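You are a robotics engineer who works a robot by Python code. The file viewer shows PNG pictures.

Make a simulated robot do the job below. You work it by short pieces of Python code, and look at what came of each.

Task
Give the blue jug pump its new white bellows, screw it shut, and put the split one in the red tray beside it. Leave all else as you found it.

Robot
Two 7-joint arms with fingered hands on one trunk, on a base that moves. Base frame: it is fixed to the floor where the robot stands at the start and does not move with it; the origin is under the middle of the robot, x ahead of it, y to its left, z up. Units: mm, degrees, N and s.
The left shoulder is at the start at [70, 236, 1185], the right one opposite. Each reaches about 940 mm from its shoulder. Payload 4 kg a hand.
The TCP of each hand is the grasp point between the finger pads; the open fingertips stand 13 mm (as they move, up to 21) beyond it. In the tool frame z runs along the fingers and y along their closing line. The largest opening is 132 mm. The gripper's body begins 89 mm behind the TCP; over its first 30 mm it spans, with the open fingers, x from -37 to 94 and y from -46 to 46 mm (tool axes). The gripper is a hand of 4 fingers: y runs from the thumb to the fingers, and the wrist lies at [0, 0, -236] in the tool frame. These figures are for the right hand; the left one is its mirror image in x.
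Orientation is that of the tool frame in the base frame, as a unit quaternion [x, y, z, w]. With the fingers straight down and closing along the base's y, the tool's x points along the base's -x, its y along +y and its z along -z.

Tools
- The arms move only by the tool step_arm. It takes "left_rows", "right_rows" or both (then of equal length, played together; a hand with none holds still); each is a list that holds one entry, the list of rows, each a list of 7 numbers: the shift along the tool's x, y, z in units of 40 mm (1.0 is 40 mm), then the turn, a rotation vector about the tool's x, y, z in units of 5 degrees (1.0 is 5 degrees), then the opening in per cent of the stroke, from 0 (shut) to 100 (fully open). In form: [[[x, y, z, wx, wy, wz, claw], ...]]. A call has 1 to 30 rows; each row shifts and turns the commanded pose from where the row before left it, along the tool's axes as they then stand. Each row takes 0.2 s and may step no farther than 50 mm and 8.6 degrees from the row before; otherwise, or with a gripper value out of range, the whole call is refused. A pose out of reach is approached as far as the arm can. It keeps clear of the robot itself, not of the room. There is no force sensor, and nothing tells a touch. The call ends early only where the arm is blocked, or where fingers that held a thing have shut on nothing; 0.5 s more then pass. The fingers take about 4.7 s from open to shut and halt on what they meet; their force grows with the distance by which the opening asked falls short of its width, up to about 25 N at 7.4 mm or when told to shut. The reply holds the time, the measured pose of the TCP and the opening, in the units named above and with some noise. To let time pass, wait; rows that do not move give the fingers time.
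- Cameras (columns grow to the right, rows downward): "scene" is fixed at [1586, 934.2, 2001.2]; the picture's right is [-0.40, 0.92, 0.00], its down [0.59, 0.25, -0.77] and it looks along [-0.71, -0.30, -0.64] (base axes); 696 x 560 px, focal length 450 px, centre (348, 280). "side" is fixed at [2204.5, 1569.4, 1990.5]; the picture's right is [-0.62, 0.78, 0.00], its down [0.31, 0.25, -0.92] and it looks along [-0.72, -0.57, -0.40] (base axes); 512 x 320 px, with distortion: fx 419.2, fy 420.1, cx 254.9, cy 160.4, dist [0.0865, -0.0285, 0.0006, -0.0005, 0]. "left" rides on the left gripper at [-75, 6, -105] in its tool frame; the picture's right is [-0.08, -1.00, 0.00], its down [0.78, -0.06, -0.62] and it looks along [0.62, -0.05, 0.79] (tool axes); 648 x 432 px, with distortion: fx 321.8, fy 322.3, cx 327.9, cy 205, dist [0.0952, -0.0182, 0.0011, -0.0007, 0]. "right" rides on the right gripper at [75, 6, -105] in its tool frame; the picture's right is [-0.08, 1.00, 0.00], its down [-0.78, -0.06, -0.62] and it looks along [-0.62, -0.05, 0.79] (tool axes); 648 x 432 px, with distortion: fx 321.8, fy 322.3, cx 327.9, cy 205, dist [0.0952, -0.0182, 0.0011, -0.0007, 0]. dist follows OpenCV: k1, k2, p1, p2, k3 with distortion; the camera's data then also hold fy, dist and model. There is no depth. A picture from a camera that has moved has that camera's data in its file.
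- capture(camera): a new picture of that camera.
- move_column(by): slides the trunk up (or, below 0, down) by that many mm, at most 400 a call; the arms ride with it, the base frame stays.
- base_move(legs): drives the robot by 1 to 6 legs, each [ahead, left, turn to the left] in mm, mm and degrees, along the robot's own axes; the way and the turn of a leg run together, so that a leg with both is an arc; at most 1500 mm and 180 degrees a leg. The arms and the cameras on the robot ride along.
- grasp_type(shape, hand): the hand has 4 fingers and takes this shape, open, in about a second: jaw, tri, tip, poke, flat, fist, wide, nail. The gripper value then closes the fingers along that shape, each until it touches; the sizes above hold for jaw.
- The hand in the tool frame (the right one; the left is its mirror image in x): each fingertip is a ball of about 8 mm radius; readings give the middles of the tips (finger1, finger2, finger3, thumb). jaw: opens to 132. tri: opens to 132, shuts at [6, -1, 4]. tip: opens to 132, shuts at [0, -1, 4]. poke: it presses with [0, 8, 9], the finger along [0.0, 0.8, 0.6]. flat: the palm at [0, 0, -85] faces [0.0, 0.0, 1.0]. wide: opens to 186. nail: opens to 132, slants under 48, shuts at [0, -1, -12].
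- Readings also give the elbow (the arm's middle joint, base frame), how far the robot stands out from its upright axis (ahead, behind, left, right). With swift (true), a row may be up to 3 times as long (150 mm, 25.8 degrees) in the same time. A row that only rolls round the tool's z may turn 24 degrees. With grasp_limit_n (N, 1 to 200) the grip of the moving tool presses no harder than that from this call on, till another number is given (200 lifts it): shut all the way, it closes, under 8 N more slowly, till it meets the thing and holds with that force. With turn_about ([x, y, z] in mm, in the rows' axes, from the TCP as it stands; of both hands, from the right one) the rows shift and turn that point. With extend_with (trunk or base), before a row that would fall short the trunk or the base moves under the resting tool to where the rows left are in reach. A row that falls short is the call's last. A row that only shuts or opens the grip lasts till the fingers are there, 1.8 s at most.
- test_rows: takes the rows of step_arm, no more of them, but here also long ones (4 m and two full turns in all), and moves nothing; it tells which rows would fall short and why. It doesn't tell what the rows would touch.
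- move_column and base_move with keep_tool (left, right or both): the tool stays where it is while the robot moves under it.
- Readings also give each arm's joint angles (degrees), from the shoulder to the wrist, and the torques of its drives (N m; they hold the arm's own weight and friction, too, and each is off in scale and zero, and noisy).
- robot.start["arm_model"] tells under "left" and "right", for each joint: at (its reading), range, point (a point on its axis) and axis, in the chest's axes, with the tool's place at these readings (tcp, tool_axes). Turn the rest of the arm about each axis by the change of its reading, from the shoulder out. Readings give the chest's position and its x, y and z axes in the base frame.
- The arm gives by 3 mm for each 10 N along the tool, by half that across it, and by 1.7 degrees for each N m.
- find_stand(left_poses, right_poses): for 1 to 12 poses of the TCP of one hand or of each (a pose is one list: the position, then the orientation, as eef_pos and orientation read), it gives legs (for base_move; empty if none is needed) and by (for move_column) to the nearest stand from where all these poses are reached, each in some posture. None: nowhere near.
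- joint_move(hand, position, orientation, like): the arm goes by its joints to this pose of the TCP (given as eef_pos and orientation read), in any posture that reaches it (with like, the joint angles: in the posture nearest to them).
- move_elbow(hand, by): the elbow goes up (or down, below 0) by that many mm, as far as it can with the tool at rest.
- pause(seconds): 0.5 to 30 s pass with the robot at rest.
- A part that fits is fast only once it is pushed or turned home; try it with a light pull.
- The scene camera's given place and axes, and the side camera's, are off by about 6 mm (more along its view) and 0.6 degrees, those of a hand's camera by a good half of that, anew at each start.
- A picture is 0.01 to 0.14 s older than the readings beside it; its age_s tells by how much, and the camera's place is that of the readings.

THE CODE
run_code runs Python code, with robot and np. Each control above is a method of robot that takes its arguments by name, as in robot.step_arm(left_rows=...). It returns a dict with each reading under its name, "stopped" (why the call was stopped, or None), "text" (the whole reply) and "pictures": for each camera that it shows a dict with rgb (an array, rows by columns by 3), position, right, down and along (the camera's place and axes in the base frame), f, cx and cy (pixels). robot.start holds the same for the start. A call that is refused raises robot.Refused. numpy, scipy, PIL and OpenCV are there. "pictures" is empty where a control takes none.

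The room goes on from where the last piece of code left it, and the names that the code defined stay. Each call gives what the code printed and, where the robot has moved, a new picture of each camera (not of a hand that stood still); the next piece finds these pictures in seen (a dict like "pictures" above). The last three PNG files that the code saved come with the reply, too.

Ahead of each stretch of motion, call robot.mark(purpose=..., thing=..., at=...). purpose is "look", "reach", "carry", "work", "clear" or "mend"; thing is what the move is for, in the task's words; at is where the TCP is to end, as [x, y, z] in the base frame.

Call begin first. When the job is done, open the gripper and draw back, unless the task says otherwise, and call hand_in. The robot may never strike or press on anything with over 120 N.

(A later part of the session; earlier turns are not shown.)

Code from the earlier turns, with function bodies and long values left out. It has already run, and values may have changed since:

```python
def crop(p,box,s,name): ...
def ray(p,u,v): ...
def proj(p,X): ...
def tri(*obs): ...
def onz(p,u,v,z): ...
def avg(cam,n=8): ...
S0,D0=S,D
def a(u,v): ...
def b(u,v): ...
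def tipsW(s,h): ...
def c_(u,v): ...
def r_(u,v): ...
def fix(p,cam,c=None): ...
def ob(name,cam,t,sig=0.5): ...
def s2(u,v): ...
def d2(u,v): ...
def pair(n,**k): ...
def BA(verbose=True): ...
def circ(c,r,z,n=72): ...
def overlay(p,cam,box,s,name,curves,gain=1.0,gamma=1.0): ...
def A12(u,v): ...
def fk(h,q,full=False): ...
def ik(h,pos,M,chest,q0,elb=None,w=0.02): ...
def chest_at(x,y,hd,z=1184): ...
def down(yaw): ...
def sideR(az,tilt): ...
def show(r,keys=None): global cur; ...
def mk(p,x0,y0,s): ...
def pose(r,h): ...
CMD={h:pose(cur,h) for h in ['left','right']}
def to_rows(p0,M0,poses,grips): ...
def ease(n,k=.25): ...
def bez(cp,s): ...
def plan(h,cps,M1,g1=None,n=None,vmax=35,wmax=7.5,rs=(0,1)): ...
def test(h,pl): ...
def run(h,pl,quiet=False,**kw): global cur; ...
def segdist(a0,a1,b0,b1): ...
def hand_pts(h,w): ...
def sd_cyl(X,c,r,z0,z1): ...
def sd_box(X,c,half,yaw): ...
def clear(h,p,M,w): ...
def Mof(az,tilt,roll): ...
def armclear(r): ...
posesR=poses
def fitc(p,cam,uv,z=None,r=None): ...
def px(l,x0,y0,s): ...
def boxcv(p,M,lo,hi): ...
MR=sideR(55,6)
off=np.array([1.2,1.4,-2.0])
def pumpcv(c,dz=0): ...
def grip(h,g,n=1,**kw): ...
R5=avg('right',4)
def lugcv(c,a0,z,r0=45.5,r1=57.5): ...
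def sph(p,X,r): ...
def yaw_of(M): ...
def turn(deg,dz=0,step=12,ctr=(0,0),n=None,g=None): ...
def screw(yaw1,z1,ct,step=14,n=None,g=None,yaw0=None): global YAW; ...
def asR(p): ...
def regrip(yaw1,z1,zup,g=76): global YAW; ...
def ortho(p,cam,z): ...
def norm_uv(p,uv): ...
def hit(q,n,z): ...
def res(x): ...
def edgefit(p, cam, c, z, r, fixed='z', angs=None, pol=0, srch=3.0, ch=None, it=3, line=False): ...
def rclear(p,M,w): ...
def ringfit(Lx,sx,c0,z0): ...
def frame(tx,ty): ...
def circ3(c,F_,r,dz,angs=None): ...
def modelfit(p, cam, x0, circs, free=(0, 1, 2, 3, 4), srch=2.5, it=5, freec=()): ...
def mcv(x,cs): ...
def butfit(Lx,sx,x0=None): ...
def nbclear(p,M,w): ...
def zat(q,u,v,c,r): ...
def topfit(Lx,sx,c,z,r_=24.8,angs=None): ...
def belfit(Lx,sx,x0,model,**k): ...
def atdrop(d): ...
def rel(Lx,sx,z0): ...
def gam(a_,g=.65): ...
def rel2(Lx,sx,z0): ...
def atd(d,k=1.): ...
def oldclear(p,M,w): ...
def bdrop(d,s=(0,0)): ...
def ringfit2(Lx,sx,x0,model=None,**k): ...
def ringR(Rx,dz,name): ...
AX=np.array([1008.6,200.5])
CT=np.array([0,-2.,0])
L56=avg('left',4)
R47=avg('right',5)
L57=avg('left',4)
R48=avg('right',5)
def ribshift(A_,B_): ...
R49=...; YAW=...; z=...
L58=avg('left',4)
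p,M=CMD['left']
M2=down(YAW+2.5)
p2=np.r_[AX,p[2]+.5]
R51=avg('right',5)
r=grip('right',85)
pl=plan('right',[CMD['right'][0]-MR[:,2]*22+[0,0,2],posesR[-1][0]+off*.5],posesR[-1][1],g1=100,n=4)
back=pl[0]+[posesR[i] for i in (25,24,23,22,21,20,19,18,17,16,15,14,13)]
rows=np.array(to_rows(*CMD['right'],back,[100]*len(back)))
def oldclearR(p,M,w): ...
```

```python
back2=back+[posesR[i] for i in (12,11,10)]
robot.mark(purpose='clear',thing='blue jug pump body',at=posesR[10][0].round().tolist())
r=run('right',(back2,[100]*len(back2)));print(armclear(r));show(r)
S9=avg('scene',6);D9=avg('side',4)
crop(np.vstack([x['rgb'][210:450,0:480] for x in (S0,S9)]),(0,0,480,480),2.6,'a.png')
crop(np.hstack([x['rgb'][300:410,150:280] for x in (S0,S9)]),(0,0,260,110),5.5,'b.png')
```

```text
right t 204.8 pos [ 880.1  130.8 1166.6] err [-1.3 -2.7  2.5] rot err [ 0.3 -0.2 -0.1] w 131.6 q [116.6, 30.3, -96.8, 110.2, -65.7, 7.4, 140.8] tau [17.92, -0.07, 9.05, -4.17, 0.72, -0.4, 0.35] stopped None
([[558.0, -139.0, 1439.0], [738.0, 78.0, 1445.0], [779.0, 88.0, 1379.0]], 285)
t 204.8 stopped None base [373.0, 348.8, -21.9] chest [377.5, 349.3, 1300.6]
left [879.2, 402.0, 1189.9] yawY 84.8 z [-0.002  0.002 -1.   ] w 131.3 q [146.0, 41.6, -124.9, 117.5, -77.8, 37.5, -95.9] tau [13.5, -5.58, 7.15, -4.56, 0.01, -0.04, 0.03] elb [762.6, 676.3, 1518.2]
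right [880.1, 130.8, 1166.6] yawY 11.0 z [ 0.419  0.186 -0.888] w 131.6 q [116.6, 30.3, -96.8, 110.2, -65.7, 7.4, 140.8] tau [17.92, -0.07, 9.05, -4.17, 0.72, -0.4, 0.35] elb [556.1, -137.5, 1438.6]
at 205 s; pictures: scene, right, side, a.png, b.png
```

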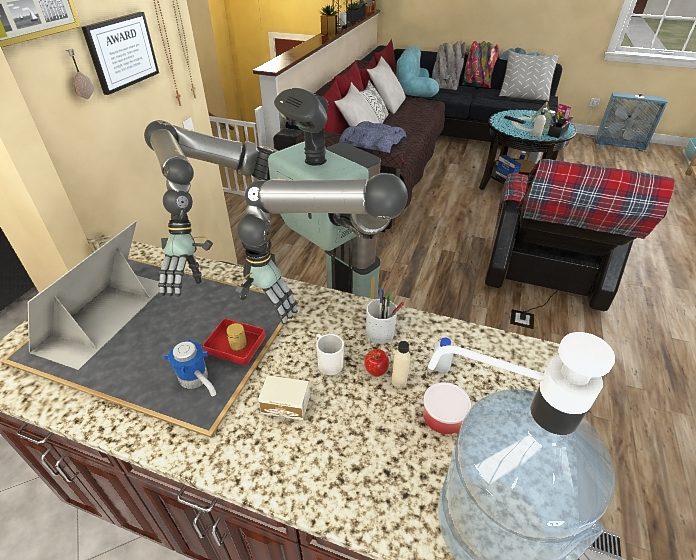

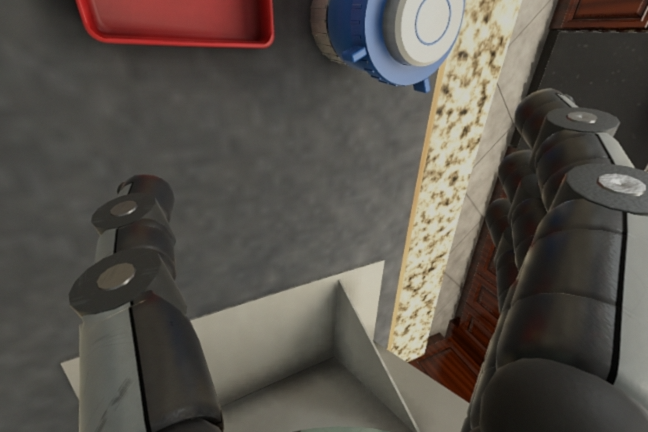

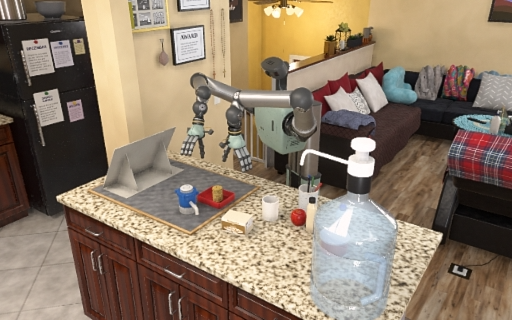

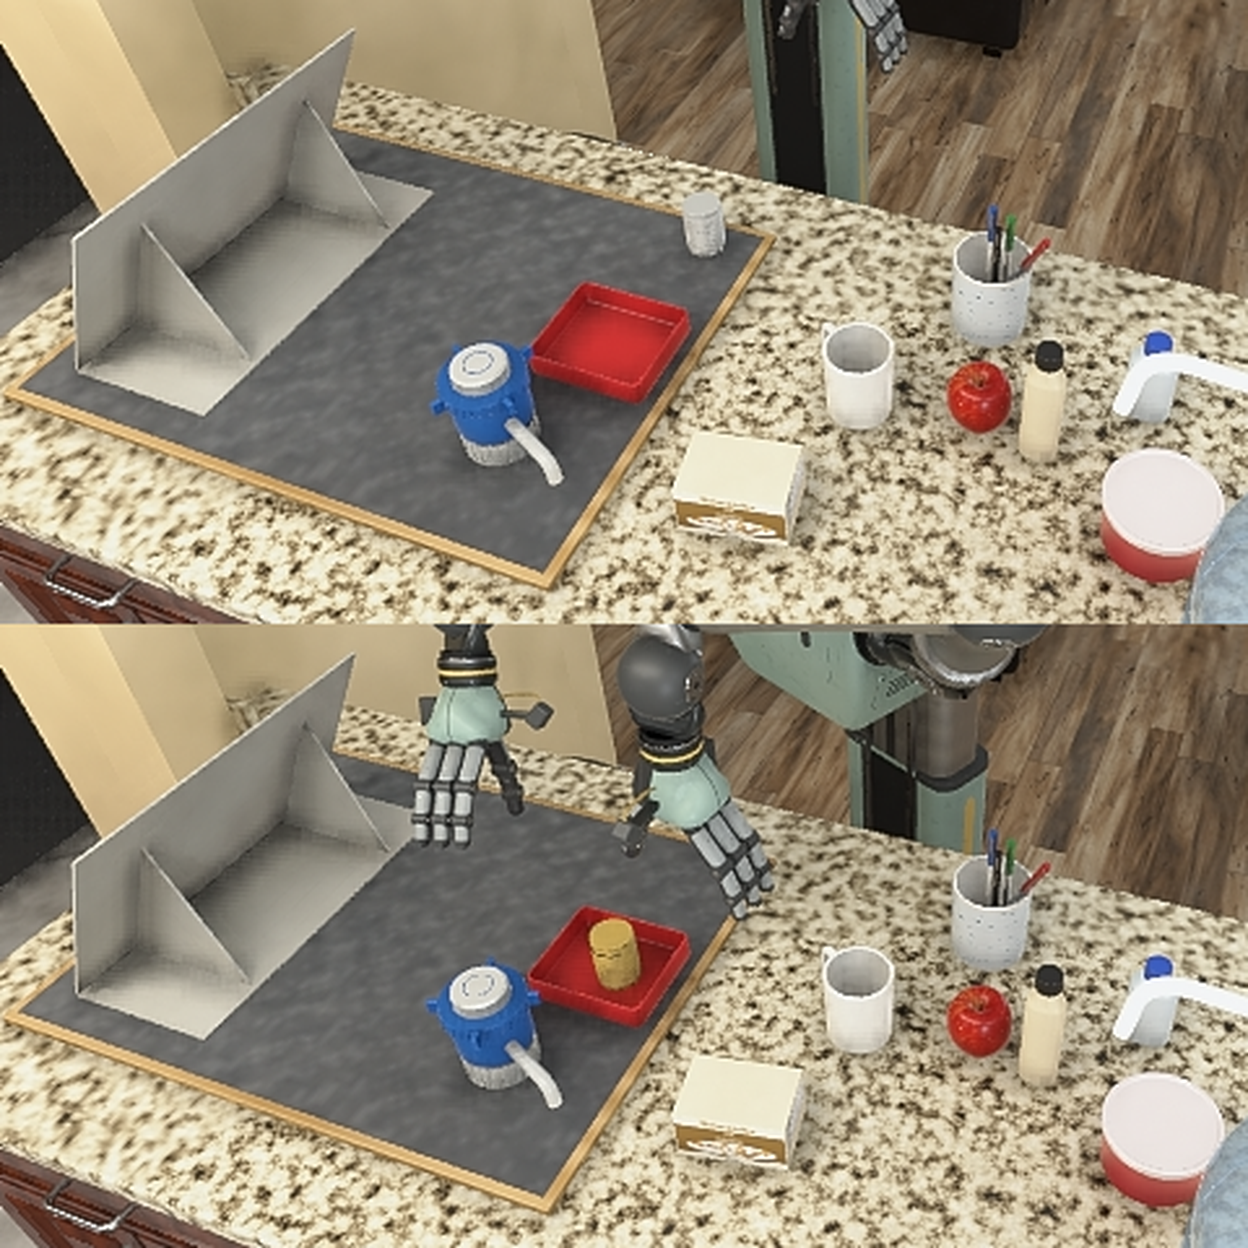

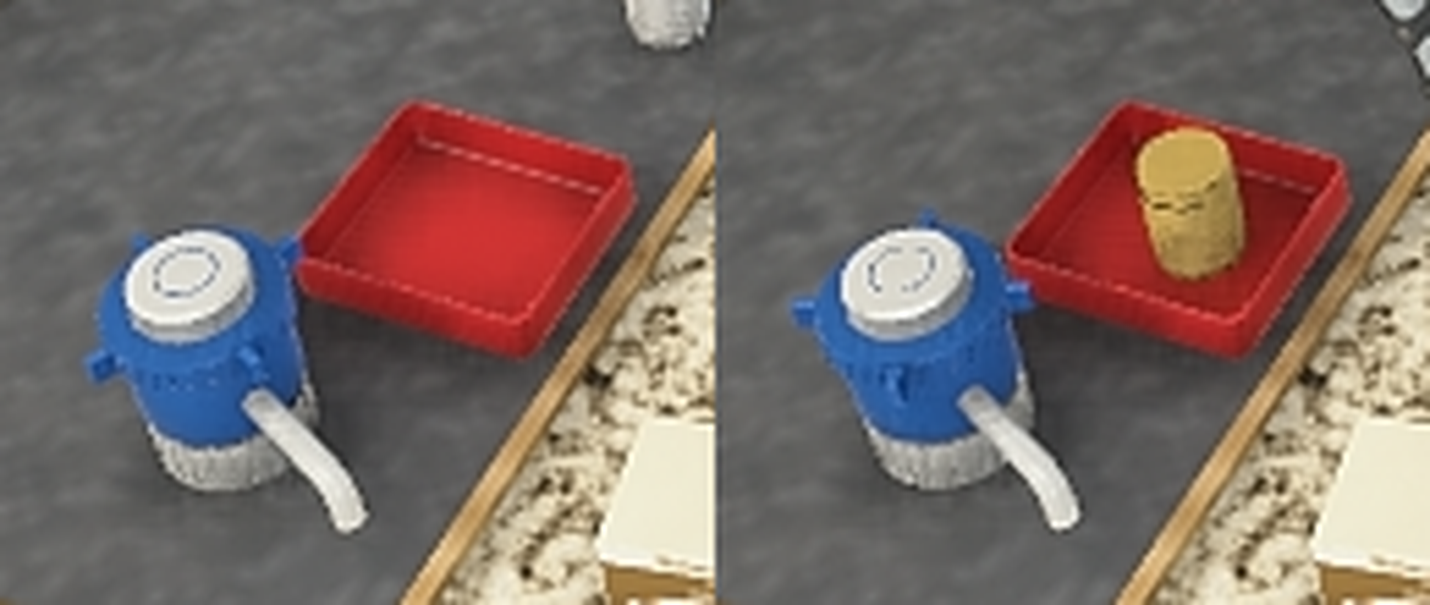

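Request:
hand_in()

```text
Handed in.
```

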